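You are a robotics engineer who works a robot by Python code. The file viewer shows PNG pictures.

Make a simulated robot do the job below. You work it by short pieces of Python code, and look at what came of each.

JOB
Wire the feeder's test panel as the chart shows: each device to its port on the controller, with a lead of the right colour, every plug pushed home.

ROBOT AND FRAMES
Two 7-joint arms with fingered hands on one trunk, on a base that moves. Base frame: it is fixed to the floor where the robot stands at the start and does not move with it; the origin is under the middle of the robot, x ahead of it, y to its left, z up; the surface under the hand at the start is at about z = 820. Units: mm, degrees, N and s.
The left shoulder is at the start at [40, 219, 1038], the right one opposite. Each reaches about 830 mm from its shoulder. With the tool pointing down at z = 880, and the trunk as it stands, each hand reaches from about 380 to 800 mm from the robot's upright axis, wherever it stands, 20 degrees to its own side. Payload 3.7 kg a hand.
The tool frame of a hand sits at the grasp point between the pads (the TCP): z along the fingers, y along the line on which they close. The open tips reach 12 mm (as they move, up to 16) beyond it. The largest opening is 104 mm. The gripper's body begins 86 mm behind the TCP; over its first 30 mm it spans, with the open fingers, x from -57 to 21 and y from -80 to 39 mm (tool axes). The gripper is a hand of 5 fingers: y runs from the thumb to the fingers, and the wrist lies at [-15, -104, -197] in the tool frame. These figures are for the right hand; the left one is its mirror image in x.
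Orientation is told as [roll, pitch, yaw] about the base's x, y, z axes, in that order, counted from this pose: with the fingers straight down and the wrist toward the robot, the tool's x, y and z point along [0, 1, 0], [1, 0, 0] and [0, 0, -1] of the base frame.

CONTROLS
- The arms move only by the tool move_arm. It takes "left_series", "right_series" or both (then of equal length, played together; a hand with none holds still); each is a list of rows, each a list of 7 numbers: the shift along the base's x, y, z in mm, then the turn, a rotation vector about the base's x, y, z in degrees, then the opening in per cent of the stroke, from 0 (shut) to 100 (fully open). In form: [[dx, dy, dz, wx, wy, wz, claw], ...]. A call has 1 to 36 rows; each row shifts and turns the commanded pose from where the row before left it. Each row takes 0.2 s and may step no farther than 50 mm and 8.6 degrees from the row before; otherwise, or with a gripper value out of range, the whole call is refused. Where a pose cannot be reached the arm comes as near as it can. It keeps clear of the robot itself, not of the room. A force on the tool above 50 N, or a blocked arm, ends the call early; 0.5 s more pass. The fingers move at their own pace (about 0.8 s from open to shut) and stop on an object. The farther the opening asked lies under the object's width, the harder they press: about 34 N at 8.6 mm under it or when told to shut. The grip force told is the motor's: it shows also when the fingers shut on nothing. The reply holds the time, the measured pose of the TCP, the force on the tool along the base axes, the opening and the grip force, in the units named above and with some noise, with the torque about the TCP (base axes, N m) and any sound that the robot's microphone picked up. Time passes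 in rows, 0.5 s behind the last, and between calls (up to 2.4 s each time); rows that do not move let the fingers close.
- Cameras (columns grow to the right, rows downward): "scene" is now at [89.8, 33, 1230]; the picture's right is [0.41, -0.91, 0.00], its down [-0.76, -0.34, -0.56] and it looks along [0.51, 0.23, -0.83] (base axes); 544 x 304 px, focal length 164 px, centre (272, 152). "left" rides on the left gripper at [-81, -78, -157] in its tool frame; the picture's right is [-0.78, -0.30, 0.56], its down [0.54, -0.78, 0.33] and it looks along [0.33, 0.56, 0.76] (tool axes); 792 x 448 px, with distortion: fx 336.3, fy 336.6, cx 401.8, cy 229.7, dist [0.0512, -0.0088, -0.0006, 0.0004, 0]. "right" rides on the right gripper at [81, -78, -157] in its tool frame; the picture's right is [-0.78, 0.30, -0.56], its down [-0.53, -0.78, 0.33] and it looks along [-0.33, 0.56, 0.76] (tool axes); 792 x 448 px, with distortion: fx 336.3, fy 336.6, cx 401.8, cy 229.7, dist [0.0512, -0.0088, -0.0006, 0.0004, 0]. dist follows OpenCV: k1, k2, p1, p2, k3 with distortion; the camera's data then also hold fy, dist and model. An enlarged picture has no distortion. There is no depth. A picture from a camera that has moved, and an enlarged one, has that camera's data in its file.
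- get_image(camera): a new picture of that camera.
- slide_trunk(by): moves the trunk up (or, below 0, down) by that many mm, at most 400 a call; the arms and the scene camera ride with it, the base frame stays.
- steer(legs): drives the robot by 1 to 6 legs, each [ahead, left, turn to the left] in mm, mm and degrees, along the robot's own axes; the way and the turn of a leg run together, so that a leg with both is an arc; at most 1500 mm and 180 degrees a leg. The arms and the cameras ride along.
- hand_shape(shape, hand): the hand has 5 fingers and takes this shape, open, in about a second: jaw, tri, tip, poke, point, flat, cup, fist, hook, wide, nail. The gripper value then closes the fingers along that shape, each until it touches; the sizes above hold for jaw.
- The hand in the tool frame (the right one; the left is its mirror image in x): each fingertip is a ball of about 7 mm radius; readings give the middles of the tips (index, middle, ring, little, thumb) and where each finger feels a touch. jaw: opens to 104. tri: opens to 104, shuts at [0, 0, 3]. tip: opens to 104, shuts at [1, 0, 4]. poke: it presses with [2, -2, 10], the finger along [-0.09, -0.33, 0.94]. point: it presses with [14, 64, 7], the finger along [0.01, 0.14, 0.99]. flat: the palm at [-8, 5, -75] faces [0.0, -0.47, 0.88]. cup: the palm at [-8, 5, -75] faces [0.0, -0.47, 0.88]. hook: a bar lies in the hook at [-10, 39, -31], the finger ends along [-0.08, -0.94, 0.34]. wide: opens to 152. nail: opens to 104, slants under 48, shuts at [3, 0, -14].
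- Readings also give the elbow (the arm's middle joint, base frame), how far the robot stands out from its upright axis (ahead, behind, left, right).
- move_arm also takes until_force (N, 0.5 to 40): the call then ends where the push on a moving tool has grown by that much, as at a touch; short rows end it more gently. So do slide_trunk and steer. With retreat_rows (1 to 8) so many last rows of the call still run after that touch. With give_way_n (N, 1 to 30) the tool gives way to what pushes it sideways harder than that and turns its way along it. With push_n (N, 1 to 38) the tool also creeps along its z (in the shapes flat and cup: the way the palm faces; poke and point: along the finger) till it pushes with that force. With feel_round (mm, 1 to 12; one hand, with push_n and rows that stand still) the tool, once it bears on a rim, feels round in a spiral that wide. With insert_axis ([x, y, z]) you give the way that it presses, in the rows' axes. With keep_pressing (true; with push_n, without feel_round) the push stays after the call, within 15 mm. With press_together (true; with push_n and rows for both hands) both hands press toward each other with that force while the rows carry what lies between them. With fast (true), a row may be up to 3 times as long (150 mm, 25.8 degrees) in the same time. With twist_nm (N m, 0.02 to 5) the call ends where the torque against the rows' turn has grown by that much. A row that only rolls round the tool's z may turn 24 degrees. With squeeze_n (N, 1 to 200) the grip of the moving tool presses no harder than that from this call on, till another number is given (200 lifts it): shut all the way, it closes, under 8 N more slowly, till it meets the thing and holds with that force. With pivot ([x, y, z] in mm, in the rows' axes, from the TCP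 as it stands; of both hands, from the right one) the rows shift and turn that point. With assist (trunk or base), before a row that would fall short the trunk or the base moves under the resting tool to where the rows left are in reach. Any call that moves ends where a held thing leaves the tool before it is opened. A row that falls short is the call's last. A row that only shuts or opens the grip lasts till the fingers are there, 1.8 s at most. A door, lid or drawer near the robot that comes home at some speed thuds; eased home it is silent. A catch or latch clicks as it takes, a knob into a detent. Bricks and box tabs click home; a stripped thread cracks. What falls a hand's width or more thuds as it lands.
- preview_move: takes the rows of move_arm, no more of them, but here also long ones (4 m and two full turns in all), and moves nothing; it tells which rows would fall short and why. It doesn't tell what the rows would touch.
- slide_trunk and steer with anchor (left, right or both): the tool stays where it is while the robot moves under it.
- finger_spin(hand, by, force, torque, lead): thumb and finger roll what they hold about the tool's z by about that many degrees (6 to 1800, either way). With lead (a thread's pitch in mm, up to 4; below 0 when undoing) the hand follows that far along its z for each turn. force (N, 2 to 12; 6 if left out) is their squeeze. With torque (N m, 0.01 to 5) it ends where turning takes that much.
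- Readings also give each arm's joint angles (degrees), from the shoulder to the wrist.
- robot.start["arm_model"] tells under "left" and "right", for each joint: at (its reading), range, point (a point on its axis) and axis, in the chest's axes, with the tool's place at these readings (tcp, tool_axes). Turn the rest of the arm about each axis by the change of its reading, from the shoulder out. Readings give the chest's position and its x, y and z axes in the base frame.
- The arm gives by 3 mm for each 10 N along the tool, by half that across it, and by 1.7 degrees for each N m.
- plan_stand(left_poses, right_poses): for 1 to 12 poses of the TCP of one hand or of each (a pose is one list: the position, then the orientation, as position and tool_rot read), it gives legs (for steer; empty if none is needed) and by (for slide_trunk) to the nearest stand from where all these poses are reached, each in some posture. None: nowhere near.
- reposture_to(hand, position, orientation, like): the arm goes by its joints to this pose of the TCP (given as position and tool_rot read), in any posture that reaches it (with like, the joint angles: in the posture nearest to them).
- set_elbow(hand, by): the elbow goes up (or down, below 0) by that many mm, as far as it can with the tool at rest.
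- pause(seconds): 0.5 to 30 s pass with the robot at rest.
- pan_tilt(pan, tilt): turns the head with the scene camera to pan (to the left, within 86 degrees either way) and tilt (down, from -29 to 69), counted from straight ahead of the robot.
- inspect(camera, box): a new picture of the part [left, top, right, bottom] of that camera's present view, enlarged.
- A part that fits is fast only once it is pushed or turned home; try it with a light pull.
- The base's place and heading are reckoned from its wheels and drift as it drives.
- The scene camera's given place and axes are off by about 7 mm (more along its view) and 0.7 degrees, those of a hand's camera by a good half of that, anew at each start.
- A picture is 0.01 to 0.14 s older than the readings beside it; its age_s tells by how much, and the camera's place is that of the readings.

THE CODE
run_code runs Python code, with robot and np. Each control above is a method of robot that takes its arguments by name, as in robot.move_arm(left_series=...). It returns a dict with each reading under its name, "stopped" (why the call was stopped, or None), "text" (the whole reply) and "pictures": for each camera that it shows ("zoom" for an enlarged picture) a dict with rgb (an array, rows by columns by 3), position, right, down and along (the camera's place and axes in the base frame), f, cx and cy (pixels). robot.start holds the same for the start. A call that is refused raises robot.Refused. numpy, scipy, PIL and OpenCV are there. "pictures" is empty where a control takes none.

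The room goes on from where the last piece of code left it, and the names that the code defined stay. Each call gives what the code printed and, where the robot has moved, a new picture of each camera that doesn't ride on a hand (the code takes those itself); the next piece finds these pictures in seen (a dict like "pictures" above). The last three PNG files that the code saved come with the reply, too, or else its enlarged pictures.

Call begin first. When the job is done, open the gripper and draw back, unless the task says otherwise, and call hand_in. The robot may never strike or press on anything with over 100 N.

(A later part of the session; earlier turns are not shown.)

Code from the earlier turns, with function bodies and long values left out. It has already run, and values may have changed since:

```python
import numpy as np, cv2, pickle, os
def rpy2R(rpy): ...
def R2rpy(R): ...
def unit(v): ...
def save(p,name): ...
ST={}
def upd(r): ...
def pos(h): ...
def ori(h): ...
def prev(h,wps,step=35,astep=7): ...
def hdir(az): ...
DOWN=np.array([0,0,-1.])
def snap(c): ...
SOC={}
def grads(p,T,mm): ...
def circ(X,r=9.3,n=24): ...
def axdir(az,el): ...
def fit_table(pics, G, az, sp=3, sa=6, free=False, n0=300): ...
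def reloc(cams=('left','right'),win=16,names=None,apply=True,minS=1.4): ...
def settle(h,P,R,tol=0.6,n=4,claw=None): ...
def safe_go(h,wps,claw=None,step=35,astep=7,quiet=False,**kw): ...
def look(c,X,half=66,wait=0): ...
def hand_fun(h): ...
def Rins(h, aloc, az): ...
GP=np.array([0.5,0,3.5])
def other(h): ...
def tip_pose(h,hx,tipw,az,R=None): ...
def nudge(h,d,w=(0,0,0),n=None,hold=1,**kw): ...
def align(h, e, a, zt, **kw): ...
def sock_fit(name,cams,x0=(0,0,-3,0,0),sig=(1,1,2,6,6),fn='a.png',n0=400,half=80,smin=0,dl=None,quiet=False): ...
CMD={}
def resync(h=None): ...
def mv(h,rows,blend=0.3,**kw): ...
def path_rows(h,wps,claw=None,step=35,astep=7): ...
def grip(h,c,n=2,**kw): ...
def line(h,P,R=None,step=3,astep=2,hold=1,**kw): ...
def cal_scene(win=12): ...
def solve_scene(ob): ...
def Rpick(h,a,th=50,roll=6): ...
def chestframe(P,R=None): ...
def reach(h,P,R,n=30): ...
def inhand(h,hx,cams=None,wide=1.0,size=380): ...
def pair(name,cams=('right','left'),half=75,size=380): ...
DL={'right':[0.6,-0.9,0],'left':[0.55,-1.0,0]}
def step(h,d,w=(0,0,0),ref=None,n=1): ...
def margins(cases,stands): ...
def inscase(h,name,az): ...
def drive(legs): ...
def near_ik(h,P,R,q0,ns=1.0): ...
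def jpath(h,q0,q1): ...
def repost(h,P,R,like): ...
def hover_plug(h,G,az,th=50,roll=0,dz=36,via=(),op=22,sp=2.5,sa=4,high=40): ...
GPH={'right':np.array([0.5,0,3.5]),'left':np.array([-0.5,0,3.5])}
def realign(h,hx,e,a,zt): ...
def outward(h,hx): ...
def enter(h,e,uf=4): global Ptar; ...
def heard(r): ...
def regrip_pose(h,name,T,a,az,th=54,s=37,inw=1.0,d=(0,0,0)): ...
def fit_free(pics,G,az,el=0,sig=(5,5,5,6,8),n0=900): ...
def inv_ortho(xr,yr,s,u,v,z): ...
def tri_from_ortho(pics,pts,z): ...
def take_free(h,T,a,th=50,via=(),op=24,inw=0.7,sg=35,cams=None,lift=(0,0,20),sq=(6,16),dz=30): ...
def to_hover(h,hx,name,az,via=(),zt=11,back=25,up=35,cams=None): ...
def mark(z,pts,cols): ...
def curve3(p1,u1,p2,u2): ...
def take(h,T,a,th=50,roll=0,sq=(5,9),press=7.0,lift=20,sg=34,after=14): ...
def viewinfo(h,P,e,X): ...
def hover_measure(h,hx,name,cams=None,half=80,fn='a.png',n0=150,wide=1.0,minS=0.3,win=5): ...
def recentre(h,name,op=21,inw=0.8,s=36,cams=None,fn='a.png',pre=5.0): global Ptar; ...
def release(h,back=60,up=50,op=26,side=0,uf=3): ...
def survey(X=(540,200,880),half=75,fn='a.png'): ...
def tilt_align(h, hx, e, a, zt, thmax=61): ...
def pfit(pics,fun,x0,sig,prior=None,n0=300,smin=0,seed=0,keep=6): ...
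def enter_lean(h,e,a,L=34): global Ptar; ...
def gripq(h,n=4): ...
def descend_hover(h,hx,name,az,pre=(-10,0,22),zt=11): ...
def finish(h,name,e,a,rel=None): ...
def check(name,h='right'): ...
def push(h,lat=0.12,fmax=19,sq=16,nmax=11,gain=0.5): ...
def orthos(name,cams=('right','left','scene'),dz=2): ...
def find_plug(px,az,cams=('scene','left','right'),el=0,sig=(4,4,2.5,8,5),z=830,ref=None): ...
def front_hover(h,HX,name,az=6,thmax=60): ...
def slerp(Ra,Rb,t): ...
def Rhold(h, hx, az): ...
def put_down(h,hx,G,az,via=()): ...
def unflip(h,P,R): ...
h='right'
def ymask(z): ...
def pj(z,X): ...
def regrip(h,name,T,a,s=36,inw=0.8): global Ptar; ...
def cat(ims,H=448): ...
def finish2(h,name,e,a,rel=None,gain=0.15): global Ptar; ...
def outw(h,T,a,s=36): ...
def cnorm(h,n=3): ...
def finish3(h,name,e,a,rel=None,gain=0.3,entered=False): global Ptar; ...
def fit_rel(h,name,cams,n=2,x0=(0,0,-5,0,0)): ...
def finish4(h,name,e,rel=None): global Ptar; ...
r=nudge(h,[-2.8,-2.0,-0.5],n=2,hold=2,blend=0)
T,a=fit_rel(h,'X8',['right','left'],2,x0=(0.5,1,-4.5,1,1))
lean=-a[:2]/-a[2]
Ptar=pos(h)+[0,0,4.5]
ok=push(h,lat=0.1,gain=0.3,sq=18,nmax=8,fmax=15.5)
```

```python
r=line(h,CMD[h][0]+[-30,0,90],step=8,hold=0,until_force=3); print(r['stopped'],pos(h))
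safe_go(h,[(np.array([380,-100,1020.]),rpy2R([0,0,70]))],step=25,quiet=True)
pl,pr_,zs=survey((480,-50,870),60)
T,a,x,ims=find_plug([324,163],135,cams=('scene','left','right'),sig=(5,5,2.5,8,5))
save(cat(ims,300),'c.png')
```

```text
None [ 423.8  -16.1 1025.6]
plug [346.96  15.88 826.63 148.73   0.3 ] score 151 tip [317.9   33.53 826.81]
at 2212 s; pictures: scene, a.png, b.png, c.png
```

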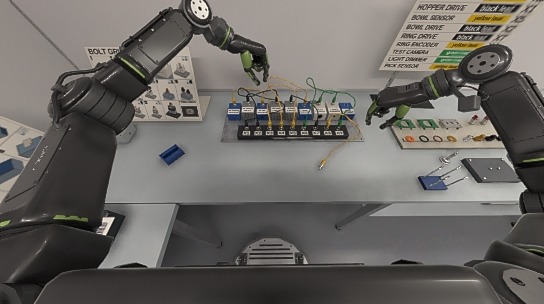

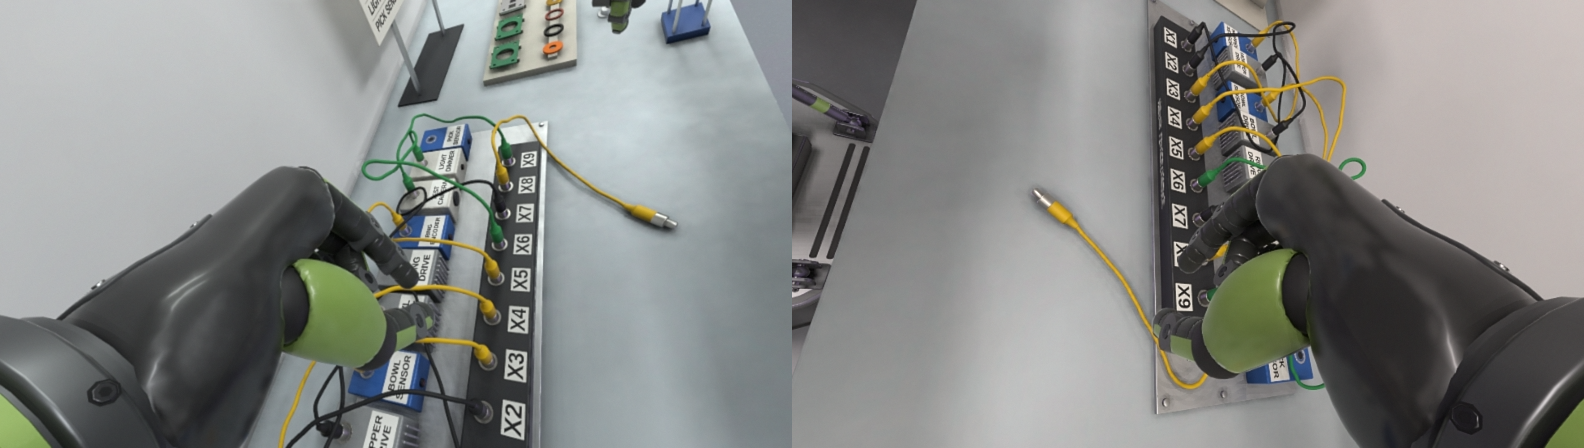

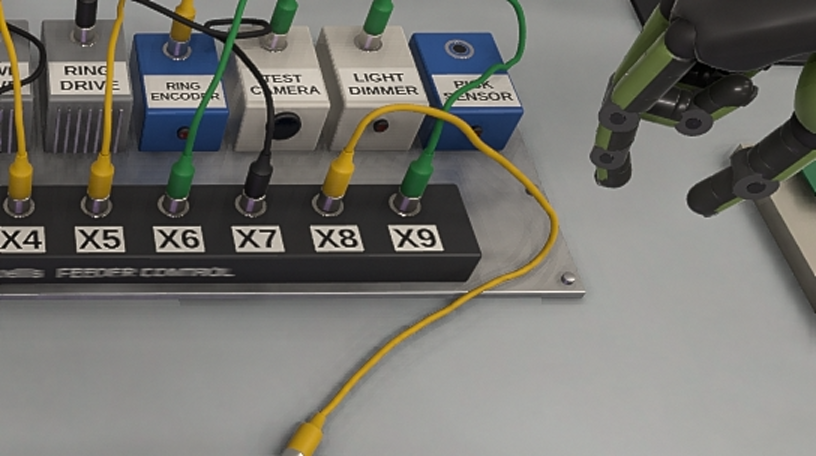

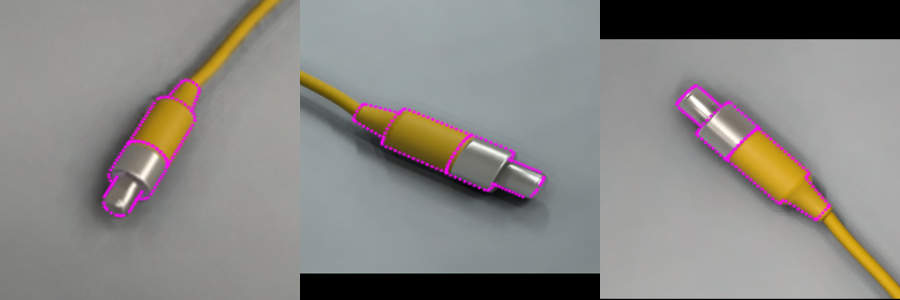

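```python
T,a,im=hover_plug('right',[347,16],149,sp=3,high=60)
Rp=Rpick(h,a,50,0); Pg=T-34*a-Rp@GP
pv=prev(h,[(Pg+[0,0,-5],Rp)],5,3)['text']; print(pv[:100])
if pv.startswith('every'):
    ok=take('right',T,a,after=18); print(ok)
    sp=gripq('right',3); cnorm(h,2)
    HX,ims=inhand('right',[0,0.3,5,50,0],cams=['right'])
    save(cat([im]+ims,380),'a.png')
```

```text
plug [346.21  16.05 148.61] score 54 q [38.4, 48.2, -39.8, 77.6, 109.6, -81.8, -30.1] elbow [123.9, -238.8, 1024.6]
every row is in reach
right fingertips at the last pose, as now bent (base frame): [[357.0, 32.0, 82
touch at [348.7  15.2 832.8] rel [-0.61  1.04  1.94] True rot err [-0.09  0.05  0.09]
pressed [ 0.99 -0.86 -0.36] F 6.7 [[-4.9, 16.0, 10.3], None, None, None, [-3.4, -17.4, 10.9]]
closed 5 15.0 5.2 [[-2.3, 10.9, 7.3], None, None, None, [-0.2, -9.7, 4.4]] [0.6, 0.33, 6.42]
closed 9 15.3 9.3 [[0.0, 8.3, 4.9], None, None, None, [-0.2, -8.9, 5.1]] [0.66, 0.18, 6.28]
lifted 15.6 4.0 [1.1, 11.8, 3.6] [1.0, -13.1, 2.2] 
firm 15.4 8.5 [[1.2, 7.1, 3.2], None, None, None, [0.9, -6.9, 2.0]]
True
  contacts [0.93 7.1  3.23] [ 1.23 -6.87  1.77] span 14.0 gf 7.9
  contact offsets outward [0.  0.7] up [0.3 0.4]
in hand [-0.17  0.21  5.7  48.15  3.33] score 44 outward 2.9 held at 35.2 w 15.0 gf 8.2
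at 2230 s; pictures: scene, a.png
```

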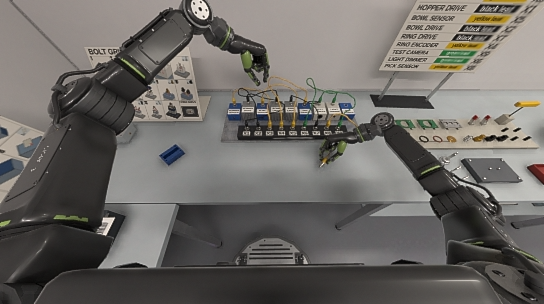

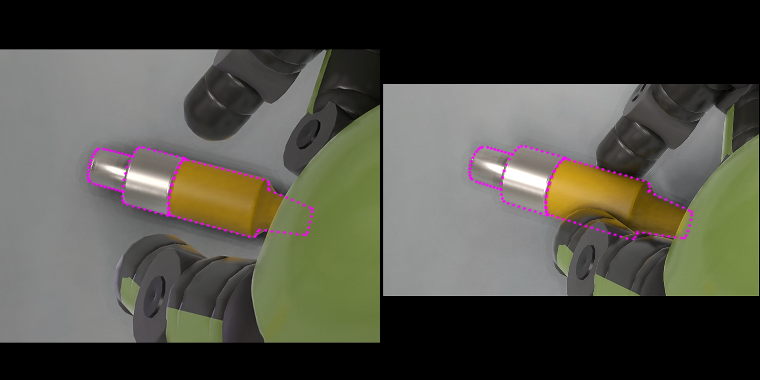

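```python
safe_go('left',[(np.array([440,275,1110.]),rpy2R([-12,-12,-55]))],step=30,quiet=True)
Tl,al=hand_fun(h)[1](HX); Ri=Rins(h,al,36)
Rs=ori(h); Ps=pos(h)
safe_go(h,[(Ps+[5,-10,80],Rs),(np.array([390,-20,1030.]),slerp(Rs,Ri,0.45)),(np.array([430,0,1140.]),Ri)],step=18,astep=6)
drive([[128,-66,0]])
IM=reloc(cams=('left',),win=9)
ob,_=cal_scene(win=9); solve_scene(ob)
HX,ims=inhand(h,HX,cams=['right'],wide=2)
pl,pr_,zs=survey((590,-80,940),75)
save(cat(ims,380),'c.png'); print(pos(h),pos('left'))
```

```text
right t 2237.1 P [430.1, -0.6, 1138.6] rpy [-48.1, 3.0, 129.1] F [-0.6, 0.1, -0.3] T [-0.03, 0.02, -0.01] w 13.4 gf 7.5 q [60.0, 47.4, -20.6, 90.6, 107.6, -94.0, -102.7] 
   > right_touch: [[0.8, 7.6, 2.9], -, -, -, [1.1, -7.5, 3.3]]
   > right joints allow a turn about the tool's z of: [180.0, -100.0]
   elbow [172.3, -235.5, 1096.0]
drive None [27.5, 133.2, 4.9] []
left [-0.55  0.38  0.  ] 12
reloc [-0.64  0.46 -0.03] n 2 res 0.021656714942420822
scene cal [ 1.78 -9.65 -7.19 -0.71  0.4   0.4 ] 13 0.08125052633963499
in hand [-1.52  1.52  8.32 56.24  2.52] score 63 outward 5.8 held at 34.6 w 13.4 gf 8.3
[ 561.3  -53.9 1138.4] [ 573.   220.7 1109.5]
at 2241 s; pictures: scene, a.png, b.png, c.png
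```

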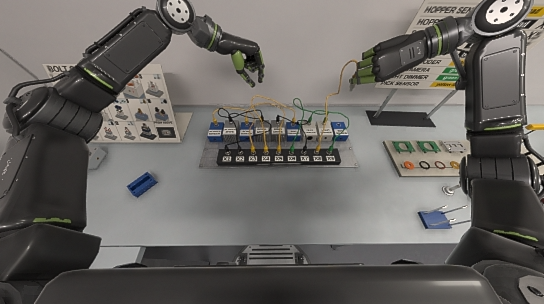

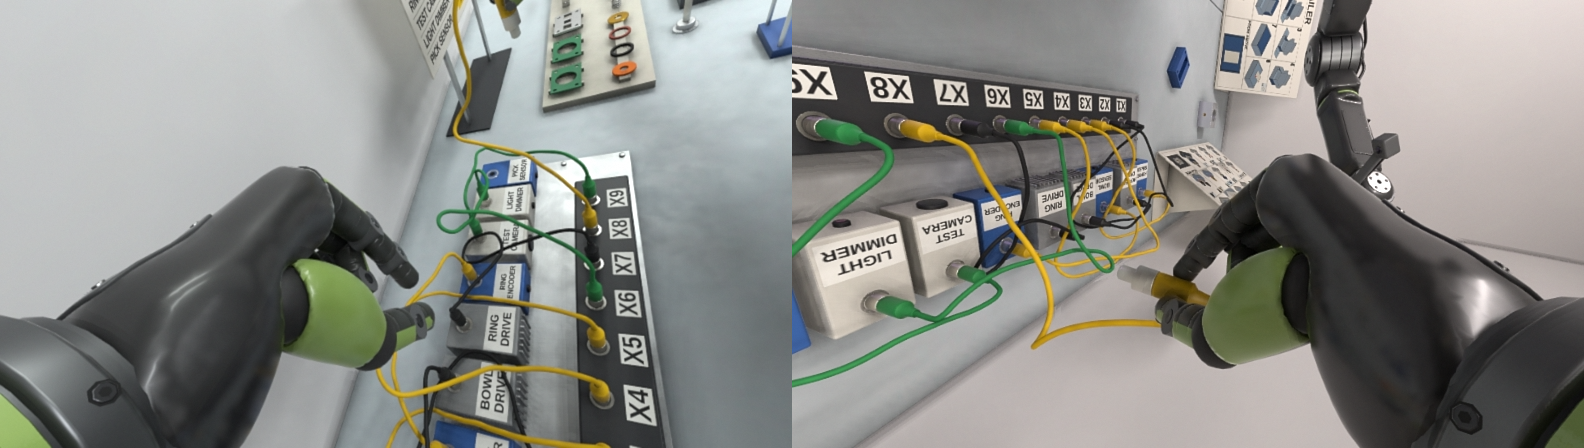

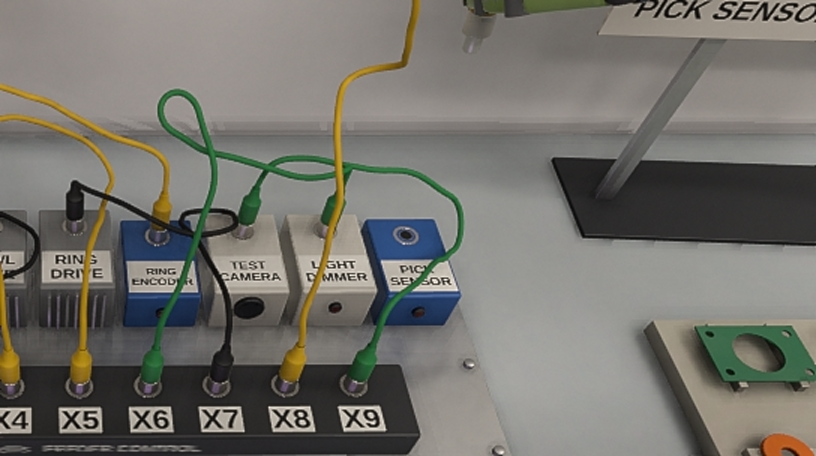

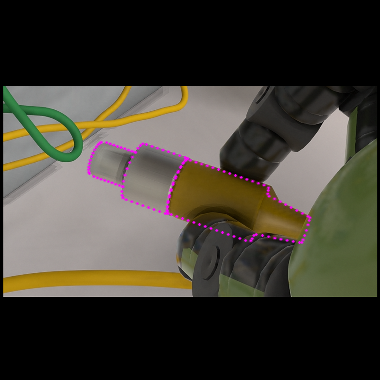

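```python
P,R=tip_pose(h,HX,SOC['D9']+[0,0,11],36); print(P,R2rpy(R))
safe_go(h,[(P+[-25,25,170],R),(P+[-16,0,90],R)],step=16,astep=6)
safe_go('left',[(np.array([600,190,1090.]),rpy2R([-12,-12,-55]))],step=30,quiet=True)
HX,ims=inhand(h,HX,cams=['right','left'],wide=2); cnorm(h,2)
pl,pr_,zs=survey((630,-100,920),55)
save(cat(ims+orthos('D9'),336),'c.png')
```

```text
[ 653.18 -119.51  912.72] [-56.24   2.52 127.68]
right t 2244.3 P [637.6, -120.8, 1002.4] rpy [-56.3, 2.6, 127.9] F [-0.8, -0.2, 0.0] T [0.0, 0.0, 0.01] w 10.0 gf 8.1 q [48.1, 43.7, -17.0, 66.3, 104.4, -90.1, -138.2] 
   > right_touch: [[1.2, 7.2, 4.5], -, -, -, [2.0, -6.7, 3.0]]
   > right joints allow a turn about the tool's z of: [110.0, -60.0]
   elbow [291.3, -275.0, 1045.3]
in hand [ 1.15  1.67  5.81 54.04  1.47] score 114 outward 1.8 held at 35.0 w 9.9 gf 8.7
  contact offsets outward [ 0.5 -0.7] up [0.5 0.1]
at 2247 s; pictures: scene, a.png, b.png, c.png
```

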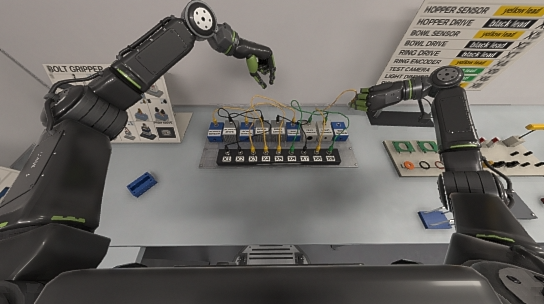

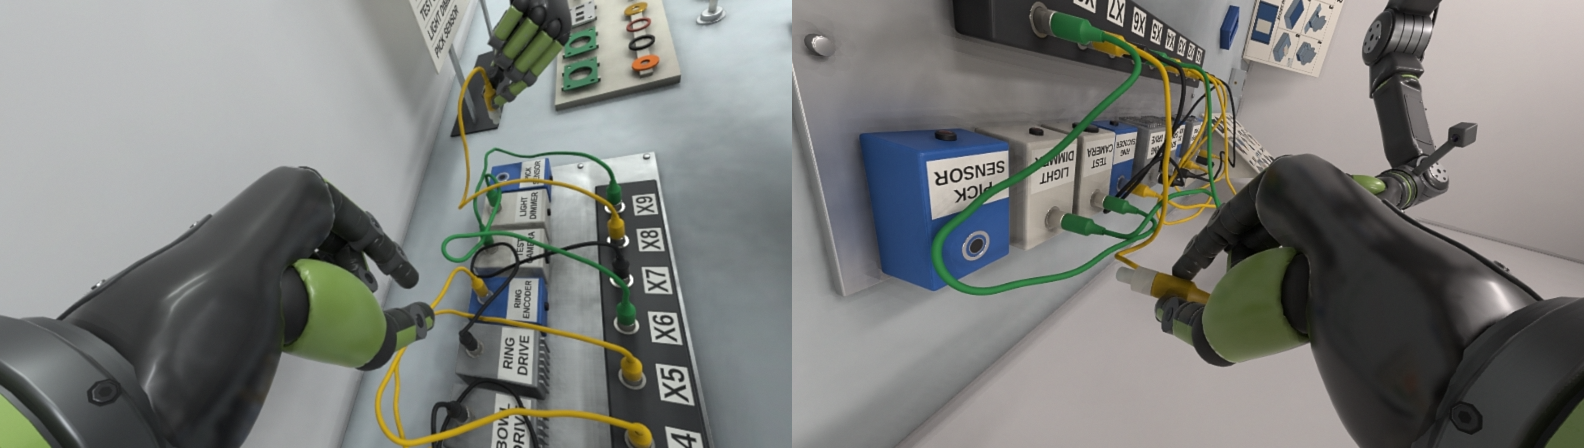

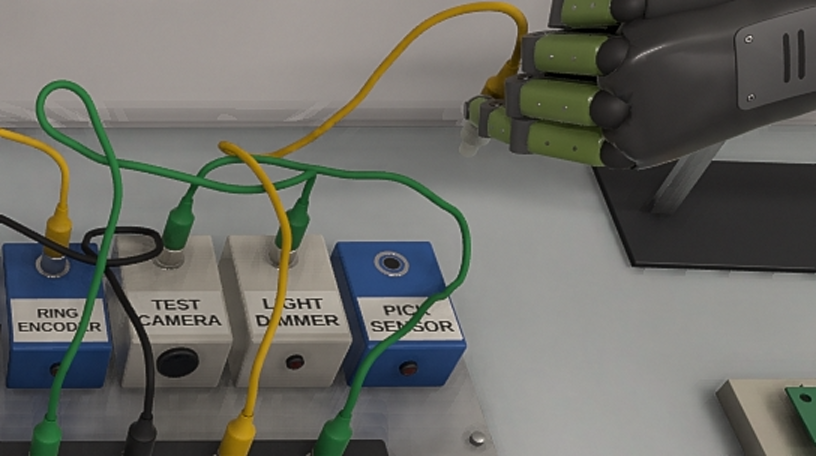

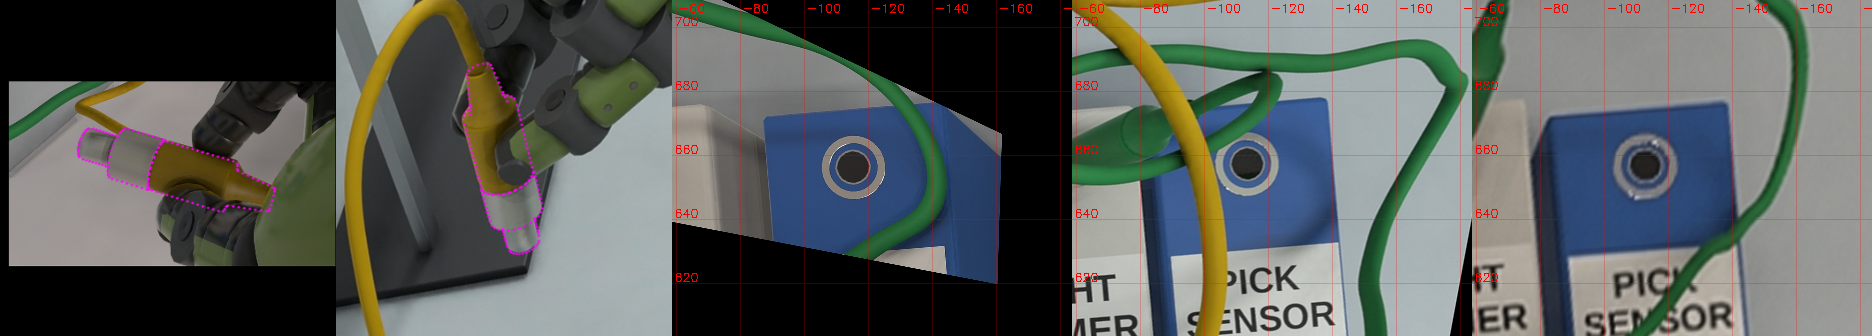

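```python
HX,e,a=descend_hover(h,HX,'D9',36,pre=(-10,0,14))
realign(h,HX,e,a,6)
HX,e,a=hover_measure(h,HX,'D9',cams=['right','left','scene'],wide=1.2); print(outward(h,HX),R2rpy(ori(h)),ST[h+'_joint angles']); cnorm(h,2)
save(cat([look('left',SOC['D9']+[0,0,12],30)['rgb'],look('scene',SOC['D9']+[0,0,12],12)['rgb']],300),'b.png')
```

```text
F [-0.4, -0.7, -0.9]
  ring right 3.53 [2.35 3.35]  ring left 4.88 [-0.48 -1.78]
  hx [-3.38  0.62 10.44 52.5  -2.09] score 104 tip-socket [ 5.53 -0.86 10.69] axis [ 0.06 -0.03 -1.  ]
  outward 7.9 held at 34.9 w 8.9 gf 8.2 q [47.6, 37.4, -19.4, 51.6, 100.1, -88.1, -149.9]
  ring right 2.96 [1.35 1.66]  ring left 3.06 [-0.51 -1.77]  ring scene 3.51 [ 0.08 -0.12]
  hx [-0.72 -0.25  8.39 52.1  -2.39] score 134 tip-socket [-0.3  -0.48  4.23] axis [ 0.01 -0.   -1.  ]
(np.float64(4.6481331024048425), np.float64(35.82596082908298)) [-52.3  -2.  127.2] [48.9, 36.6, -19.7, 47.7, 100.7, -90.3, -149.2]
  contact offsets outward [0.1 0.2] up [-0.2  0.1]
at 2255 s; pictures: scene, a.png, b.png
```

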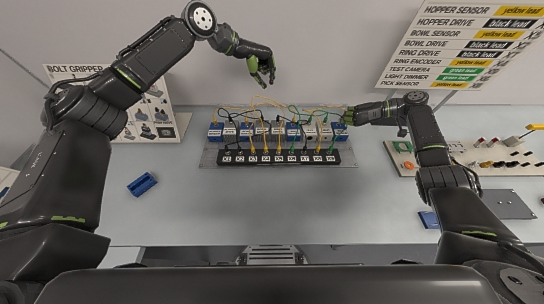

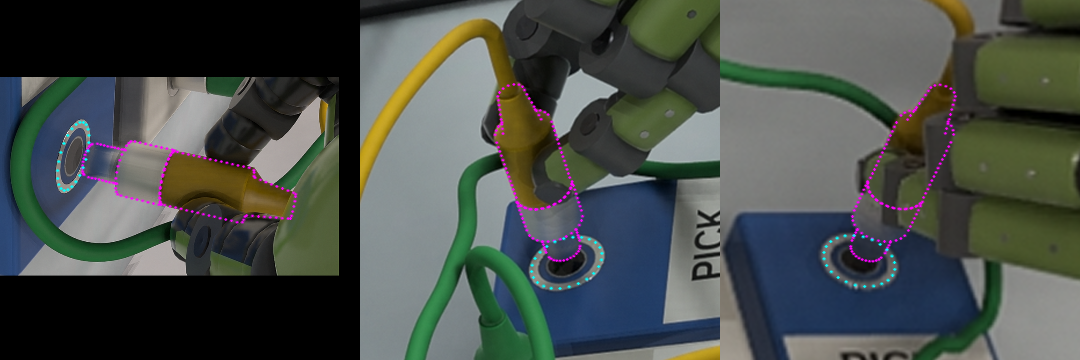

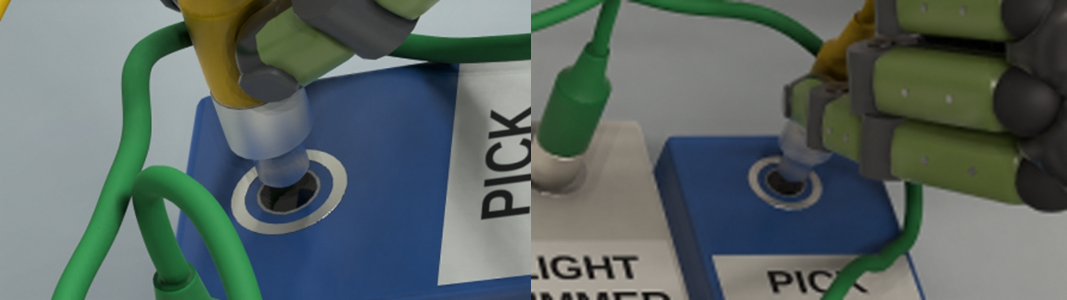

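```python
grip(h,0,n=1,squeeze_n=13); d=enter(h,e)
for k in range(4):
    r=grip(h,0,n=2); F=r[h+'_mean force'][2]
    if F>3.6: break
    nudge(h,[0,0,-1.3],n=1,hold=0,blend=0)
print('pre-push',r[h+'_mean force'],pos(h)-Ptar)
r=nudge(h,[0,0,0.45*F],n=1,hold=2,blend=0); print(r[h+'_mean force'],r.get(h+'_touch'))
T,a=sock_fit('D9',['right','left','scene'],x0=(0,0,-3.5,0,0),sig=(1.2,1.2,2,4,4),smin=5,dl=DL,n0=400); print(outw(h,T,a))
save(cat([look('left',SOC['D9']+[0,0,12],30)['rgb'],look('scene',SOC['D9']+[0,0,12],12)['rgb']],300),'b.png')
```

```text
above [-0.7   0.02  1.03] 9.7
  entered [ 1.6   0.12 -4.17] stopped True [-0.7, 0.3, -0.2] 9.8 6.0
pre-push [-1.69, 1.87, 5.42] [ 0.5   1.72 -3.67]
[-1.81, 1.93, 2.3] [[5.4, 6.8, 4.9], None, None, None, [0.6, -6.4, 3.2]]
  tip-socket [ 0.5   1.4  -5.17] lean x,y [-2.37  2.33] score 94
held at 36.3 outward 3.9 side 0.0
at 2263 s; pictures: scene, a.png, b.png
```

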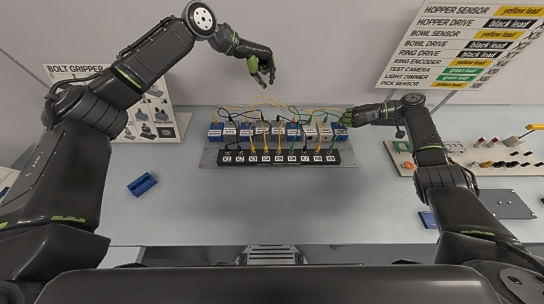

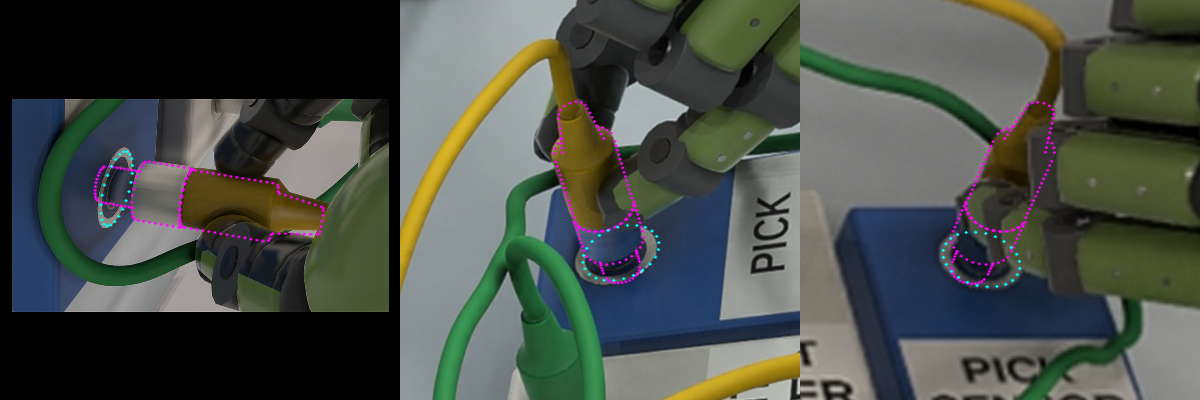

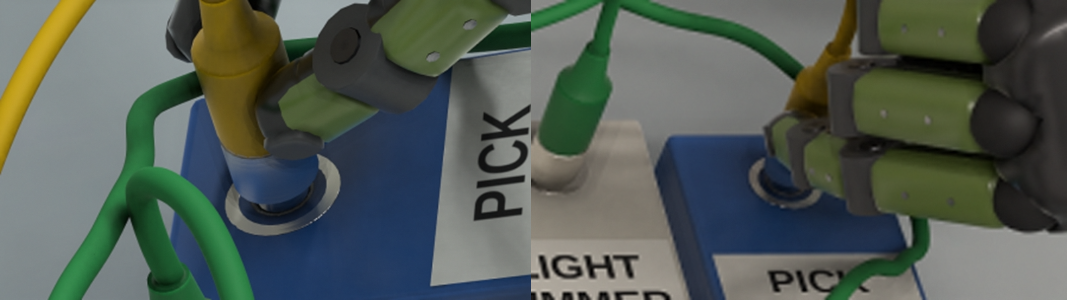

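```python
name='D9'
grip(h,21); resync(h); DL['right']=np.array([0.5,0.6,0])
T,a=fit_rel(h,name,[h,'left'],1); print(outw(h,T,a))
regrip(h,name,T,a,inw=0.0); c=cnorm(h,4); f_=hdir(36)
for k in range(3):
    if -1.25<c<0.3: break
    sh=np.clip((c+0.5)*1.3,-2.5,2.5); print('  reshift',round(sh,1))
    grip(h,21); nudge(h,sh*f_,n=1,hold=1,blend=0)
    for q in (6,16): r=grip(h,0,n=3,squeeze_n=q)
    print('  closed',r[h+'_grip_width'],r[h+'_gripper_force']); c=cnorm(h,4)
if -1.4<c<0.4:
    T,a=fit_rel(h,name,[h,'left','scene'],1); lean=-a[:2]/-a[2]
    if np.linalg.norm(lean)>0.03: nudge(h,np.r_[-0.9*lean*31,0],n=1,hold=1,blend=0)
    Ptar=pos(h)+[0,0,4.5]
    ok=push(h,lat=0.1,gain=0.3,sq=18,nmax=8,fmax=15.5); print(ok,ST.get(h+'_touch'))
    if ok: release(h,back=60,up=50,op=23)
check('D9')
```

```text
tip-socket [ 0.81  0.83 -4.39] lean x,y [-0.32  1.48] score 102
held at 37.1 outward 3.1 side 1.1
  regrip shift f 3.7 y 0.5 z -1.3
  closed 7.1 15.8 [[1.0, 5.3, 5.9], None, None, None, [1.2, -7.8, 2.7]] [-0.55, 0.73, 0.5]
  straightened [-0.43, 0.6, 0.83]
  contact offsets outward [ 1.2 -1.1] up [-0.8  0.5]
  tip-socket [ 0.88  0.9  -4.55] lean x,y [ 0.39 -0.21] score 97
  push -4.7:4.4(1.9,0.3) -5.3:6.5(1.7,-0.1) -7.5:8.3(1.4,-0.4) -7.8:9.4(1.9,0.5) -9.1:11.8(2.1,-0.1) -11.0:9.0(1.8,-0.4) ['heard: snap'] | w 5.5 
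True [[0.8, 6.6, 4.9], None, None, None, [-1.2, -8.1, 1.8]]
  seat force [-1.66, 0.64, 10.53] unloaded [-2.68, 1.55, 1.4] 
  clear [-0.3, 0.3, -0.7]
at 2283 s; pictures: scene, a.png, b.png
```

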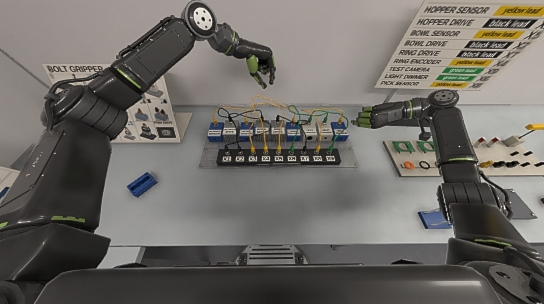

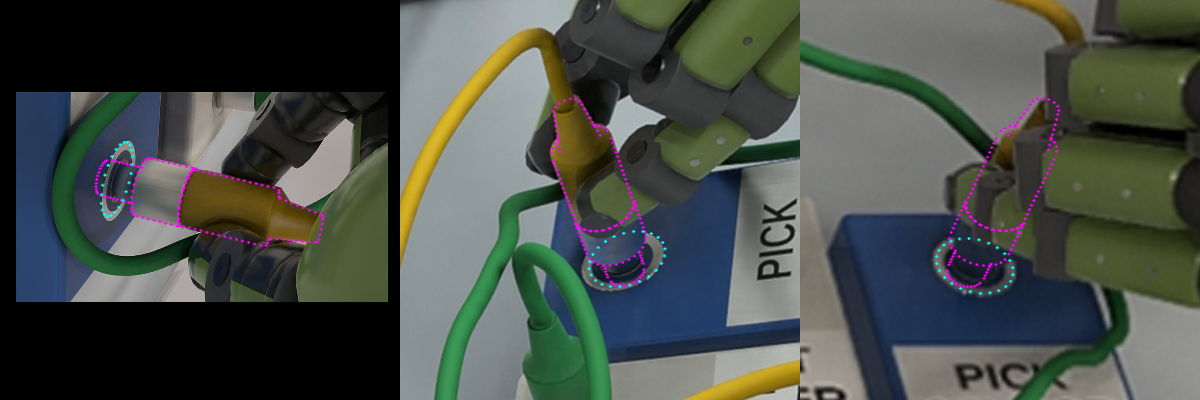

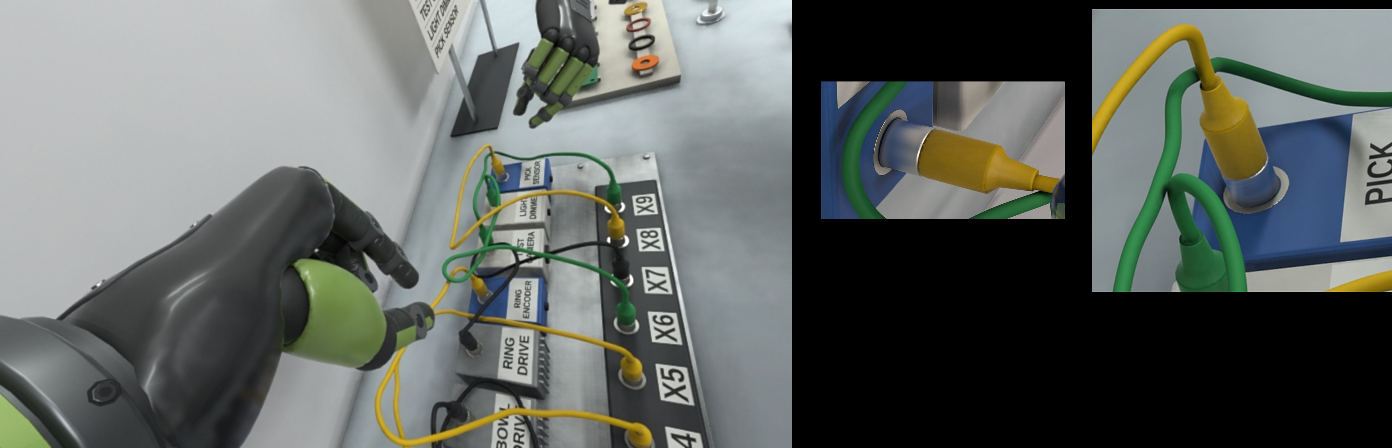

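```python
r=line(h,CMD[h][0]+[-45,-10,100],step=8,hold=0,until_force=3); print(r['stopped'],pos(h))
safe_go(h,[(np.array([430,-170,1060.]),ori(h)),(np.array([380,-170,1000.]),rpy2R([-25,0,90]))],step=25,quiet=True)
safe_go('left',[(np.array([520,300,1130.]),ori('left')),(np.array([420,520,1080.]),ori('left'))],step=30,quiet=True)
upd(robot.pause(seconds=1.0))
zp=look('scene',[570,150,900],85)
save(cv2.resize(zp['rgb'],None,fx=2.6,fy=2.6,interpolation=cv2.INTER_CUBIC),'a.png')
r=upd(robot.pan_tilt(pan=-42,tilt=15)); upd(robot.pause(seconds=0.8))
ps=snap('scene'); save(cv2.resize(ps['rgb'],None,fx=2,fy=2,interpolation=cv2.INTER_CUBIC),'b.png')
```

```text
None [ 569.5 -161.6 1041.7]
at 2297 s; pictures: scene, a.png, b.png
```

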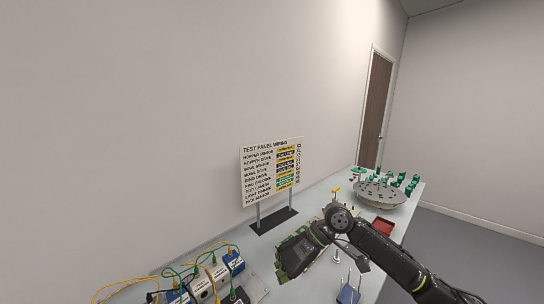

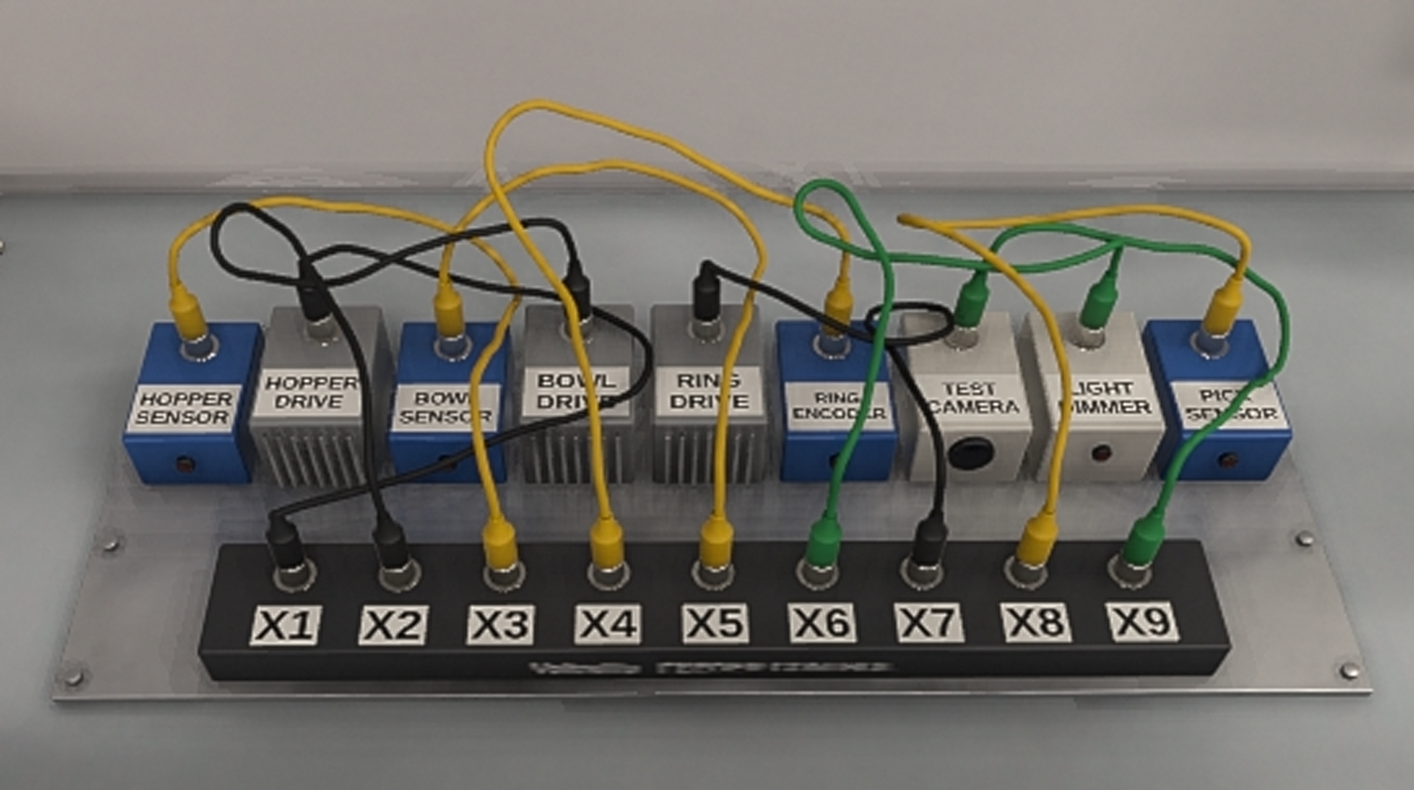

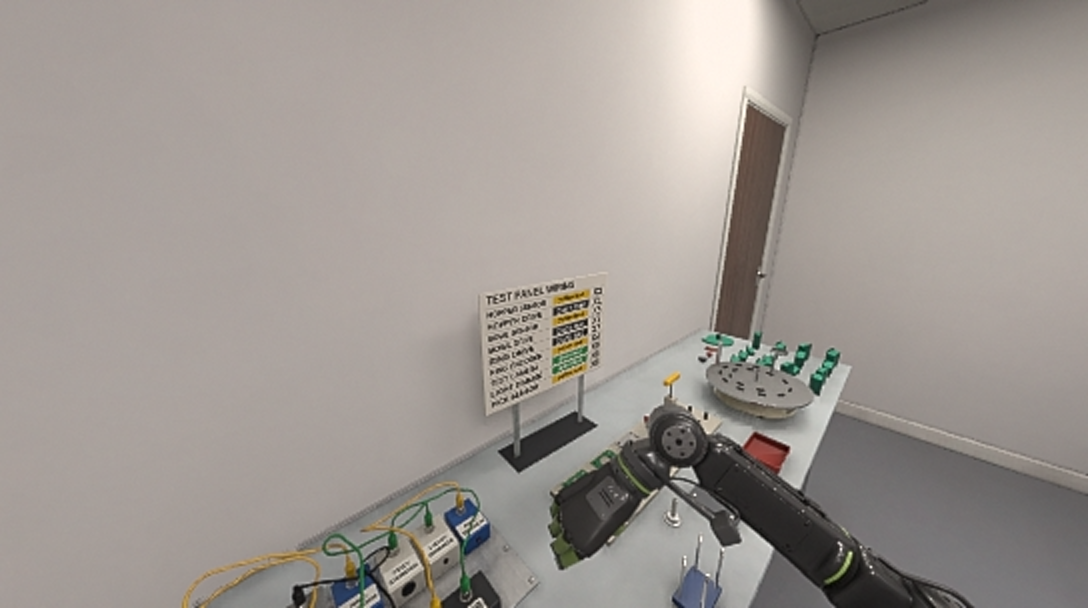

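```python
r=robot.inspect(camera='scene',box=[228,128,318,218]); zc=r['pictures']['zoom']['rgb']
save(cv2.resize(zc,None,fx=2.5,fy=2.5,interpolation=cv2.INTER_CUBIC),'a.png')
upd(robot.pan_tilt(pan=0,tilt=45)); upd(robot.pause(seconds=0.8))
# low, slanted views from the right hand camera, in front of the panel
def crop(z,X,half,size=220):
    u=pj(z,X)[0]; d=(X-z['position'])@z['along']; s=half*z['f']/d
    up=pj(z,X+[0,0,10])[0]-u; ang=np.degrees(np.arctan2(up[0],-up[1]))
    M=cv2.getRotationMatrix2D((float(u[0]),float(u[1])),float(ang),size/(2*s)); M[:,2]+=np.array([size/2,size/2])-u
    return cv2.warpAffine(z['rgb'],M,(size,size),flags=cv2.INTER_CUBIC)
TILES={}
for yy,idx in ((-60,(9,8,7)),(85,(6,5,4)),(235,(3,2,1))):
    safe_go(h,[(np.array([440-0.08*yy,yy,990.]),rpy2R([-48,0,105]))],step=30,quiet=True); upd(robot.pause(seconds=0.6))
    for i in idx:
        for nm in ('X%d'%i,):
            X=SOC[nm]+[0,0,12]; t=crop(look(h,X,40),X,20); cv2.putText(t,nm,(4,18),0,0.6,(255,60,255),2); TILES[nm]=t
save(np.concatenate([np.concatenate([TILES['X%d'%i] for i in range(1,6)],1),np.concatenate([TILES['X%d'%i] for i in range(6,10)]+[np.zeros((220,220,3),np.uint8)],1)],0),'b.png')
```

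```text
at 2307 s; pictures: scene, a.png, b.png
```

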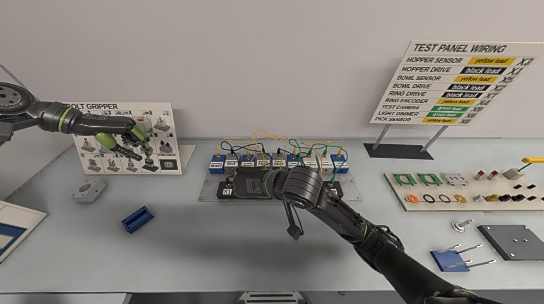

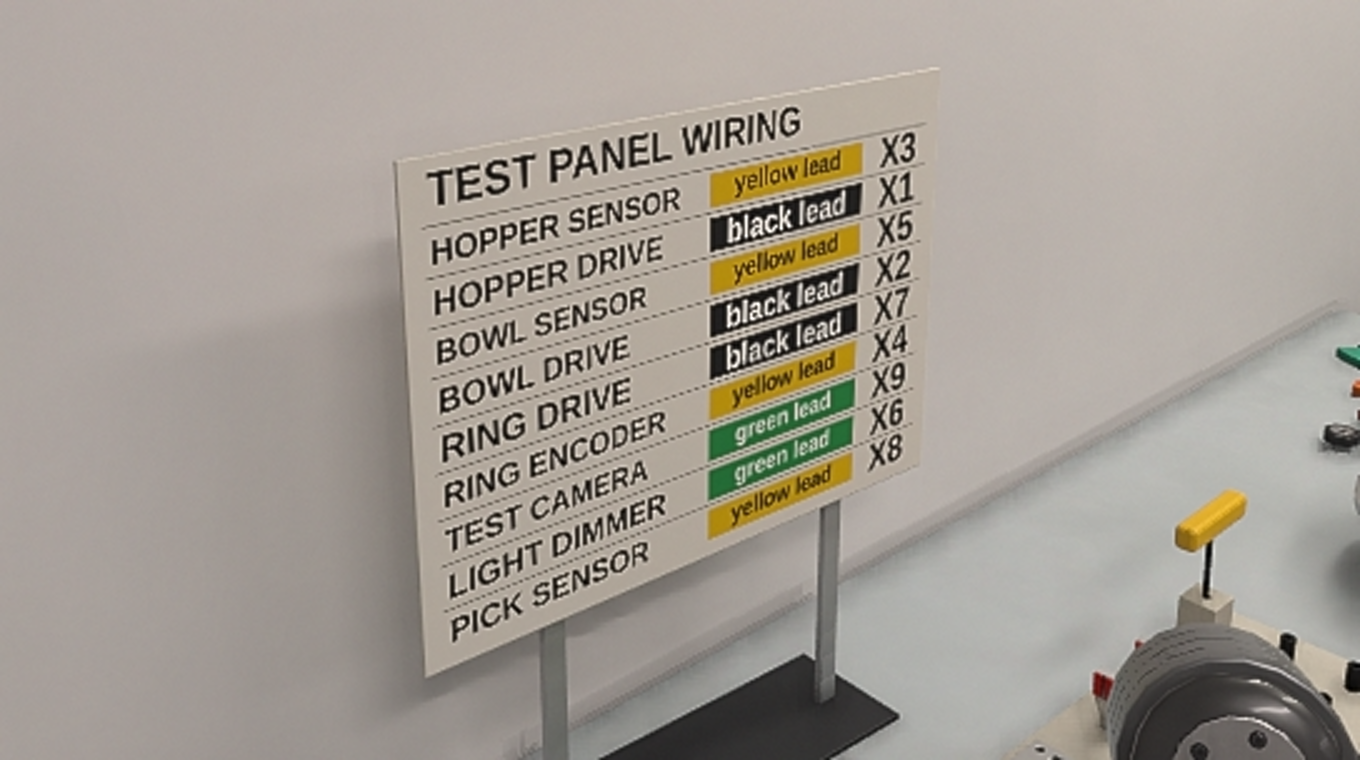

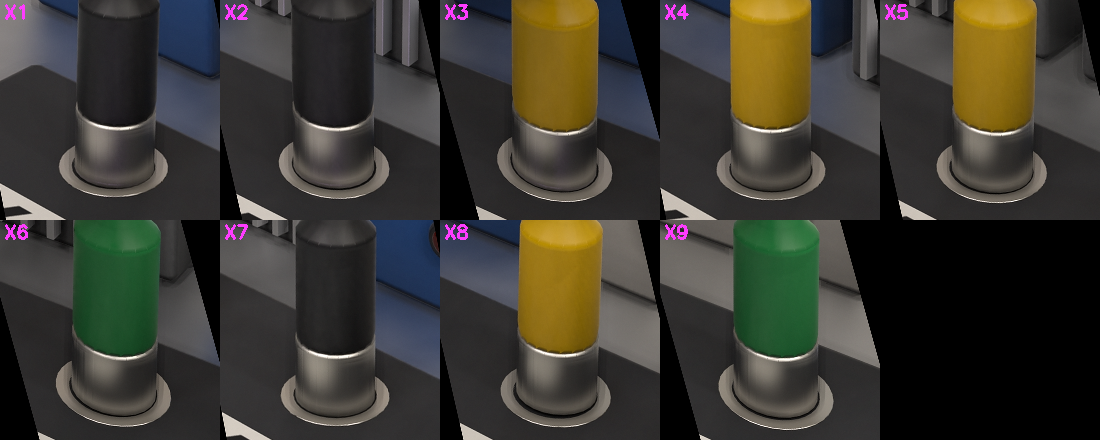

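```python
for yy,idx in ((290,(1,2,3)),(85,(4,5,6)),(-110,(7,8,9))):
    safe_go(h,[(np.array([445-0.06*yy,yy,1000.]),rpy2R([-52,0,105]))],step=30,quiet=True); upd(robot.pause(seconds=0.6))
    for i in idx:
        nm='D%d'%i; X=SOC[nm]+[0,0,12]; t=crop(look(h,X,30),X,20); cv2.putText(t,nm,(4,18),0,0.6,(255,60,255),2); TILES[nm]=t
save(np.concatenate([np.concatenate([TILES['D%d'%i] for i in range(1,6)],1),np.concatenate([TILES['D%d'%i] for i in range(6,10)]+[np.zeros((220,220,3),np.uint8)],1)],0),'a.png')
safe_go(h,[(np.array([440,0,985.]),rpy2R([-52,0,96])),(np.array([440,0,915.]),rpy2R([-52,0,96]))],step=20,quiet=True); upd(robot.pause(seconds=0.6))
T_=[]
for nm in ('X7','X8','X9'):
    X=SOC[nm]+[0,0,8]; t=crop(look(h,X,35),X,15,400); cv2.putText(t,nm,(4,22),0,0.8,(255,60,255),2); T_.append(t)
save(np.concatenate(T_,1),'b.png')
```

```text
at 2317 s; pictures: scene, a.png, b.png
```

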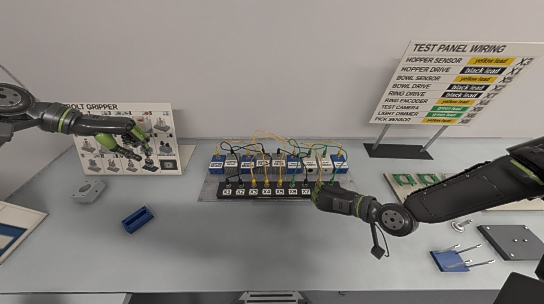

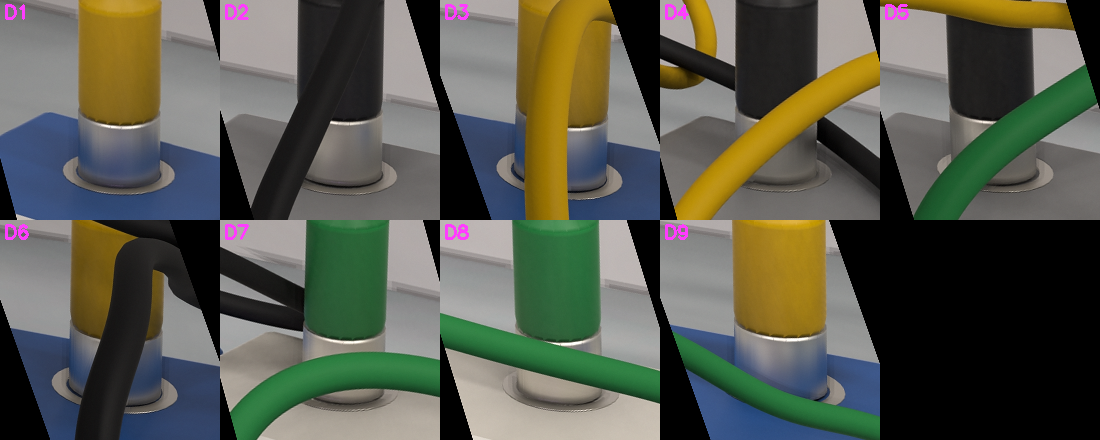

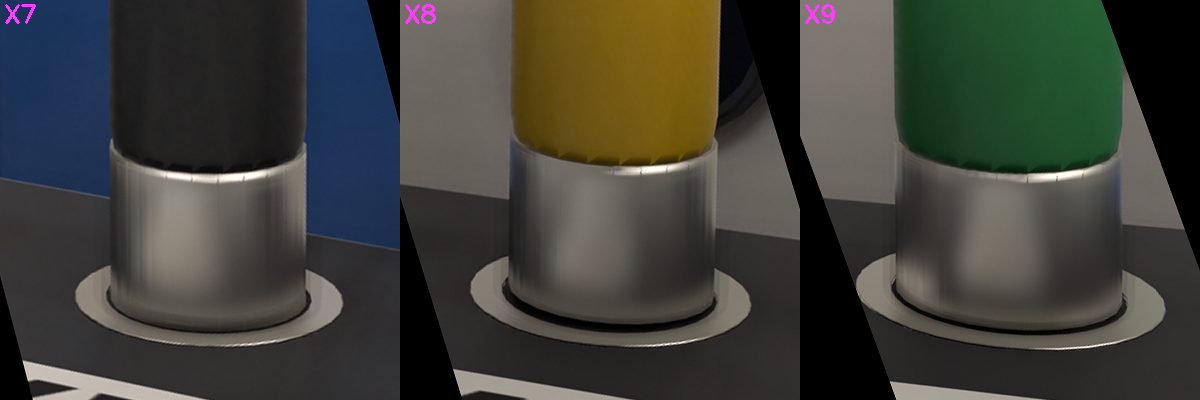

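```python
safe_go('left',[(np.array([480,330,1120.]),rpy2R([-15,-8,-55])),(np.array([490,265,1085.]),rpy2R([-15,-8,-55]))],step=30,quiet=True)
R=rpy2R([-51,0,96]); f_=hdir(6); G=SOC['X8']+[0,0,26]; P=G-R@GPH[h]
grip(h,21)
line(h,P-30*f_+[0,0,10],R,step=6,hold=0); r=line(h,P-8*f_,R,step=4,hold=1,until_force=3); print(r['stopped'])
DL['right']=np.zeros(3); DL['left']=np.zeros(3)
T,a=fit_rel(h,'X8',[h,'left'],1,x0=(0,0,-9.5,0,0)); print(outw(h,T,a))
a=DOWN.copy(); regrip(h,'X8',T,a,inw=0.0); c=cnorm(h,4)
for k in range(3):
    if -1.25<c<0.4: break
    sh=np.clip((c+0.5)*1.5,-2.5,2.5); print('  reshift',round(sh,1))
    grip(h,21); nudge(h,sh*f_,n=1,hold=1,blend=0)
    for q in (6,16): r=grip(h,0,n=3,squeeze_n=q)
    c=cnorm(h,4)
for k in range(4):
    r=nudge(h,[0,0,1.0],n=1,hold=3,blend=0); F=r[h+'_mean force']; print('pull',F,heard(r))
    if F[2]<-2.0: break
for k in range(9):
    r=nudge(h,[0,0,-1.8],n=1,hold=2,blend=0); F=r[h+'_mean force']; print('push',F,heard(r),r['stopped'] or '')
    if F[2]>11 or r['stopped']: break
release(h,back=60,up=35,op=23); upd(robot.pause(seconds=0.8))
T_=[]
for nm in ('X7','X8','X9'):
    X=SOC[nm]+[0,0,8]; t=crop(look(h,X,35),X,15,400); cv2.putText(t,nm,(4,22),0,0.8,(255,60,255),2); T_.append(t)
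save(np.concatenate(T_,1),'b.png')
```

```text
None
  tip-socket [  1.59   0.19 -11.15] lean x,y [ 2.13 -0.2 ] score 86
held at 36.4 outward 11.3 side 1.3
  regrip shift f 10.1 y 0.7 z -0.3
  closed 10.5 16.6 [[2.3, 5.9, 3.8], None, None, None, [0.3, -7.5, 1.8]] [0.09, 0.44, 0.9]
  straightened [-1.33, 1.03, 0.13]
  contact offsets outward [-0.7 -0.5] up [ 0.  -0.2]
pull [-0.06, 0.6, -0.34] []
pull [-0.37, 0.7, -0.98] []
pull [-0.64, 0.45, -4.96] []
push [0.21, -0.11, -3.5] [] 
push [-0.46, -1.17, 0.5] [] 
push [-0.33, -0.38, 4.65] [] 
push [-0.59, -0.55, 7.02] [] 
push [-0.31, -1.45, 8.86] [] 
push [-5.54, -1.44, 5.85] [] 
push [-10.32, -1.9, 5.73] [] 
push [-9.2, -1.93, 5.13] [] 
push [-10.85, -2.29, 6.34] [] 
  seat force [-10.49, -3.28, 7.24] unloaded [-3.36, -0.11, 0.58] 
  clear [0.1, 1.2, -0.8]
at 2350 s; pictures: scene, a.png, b.png
```

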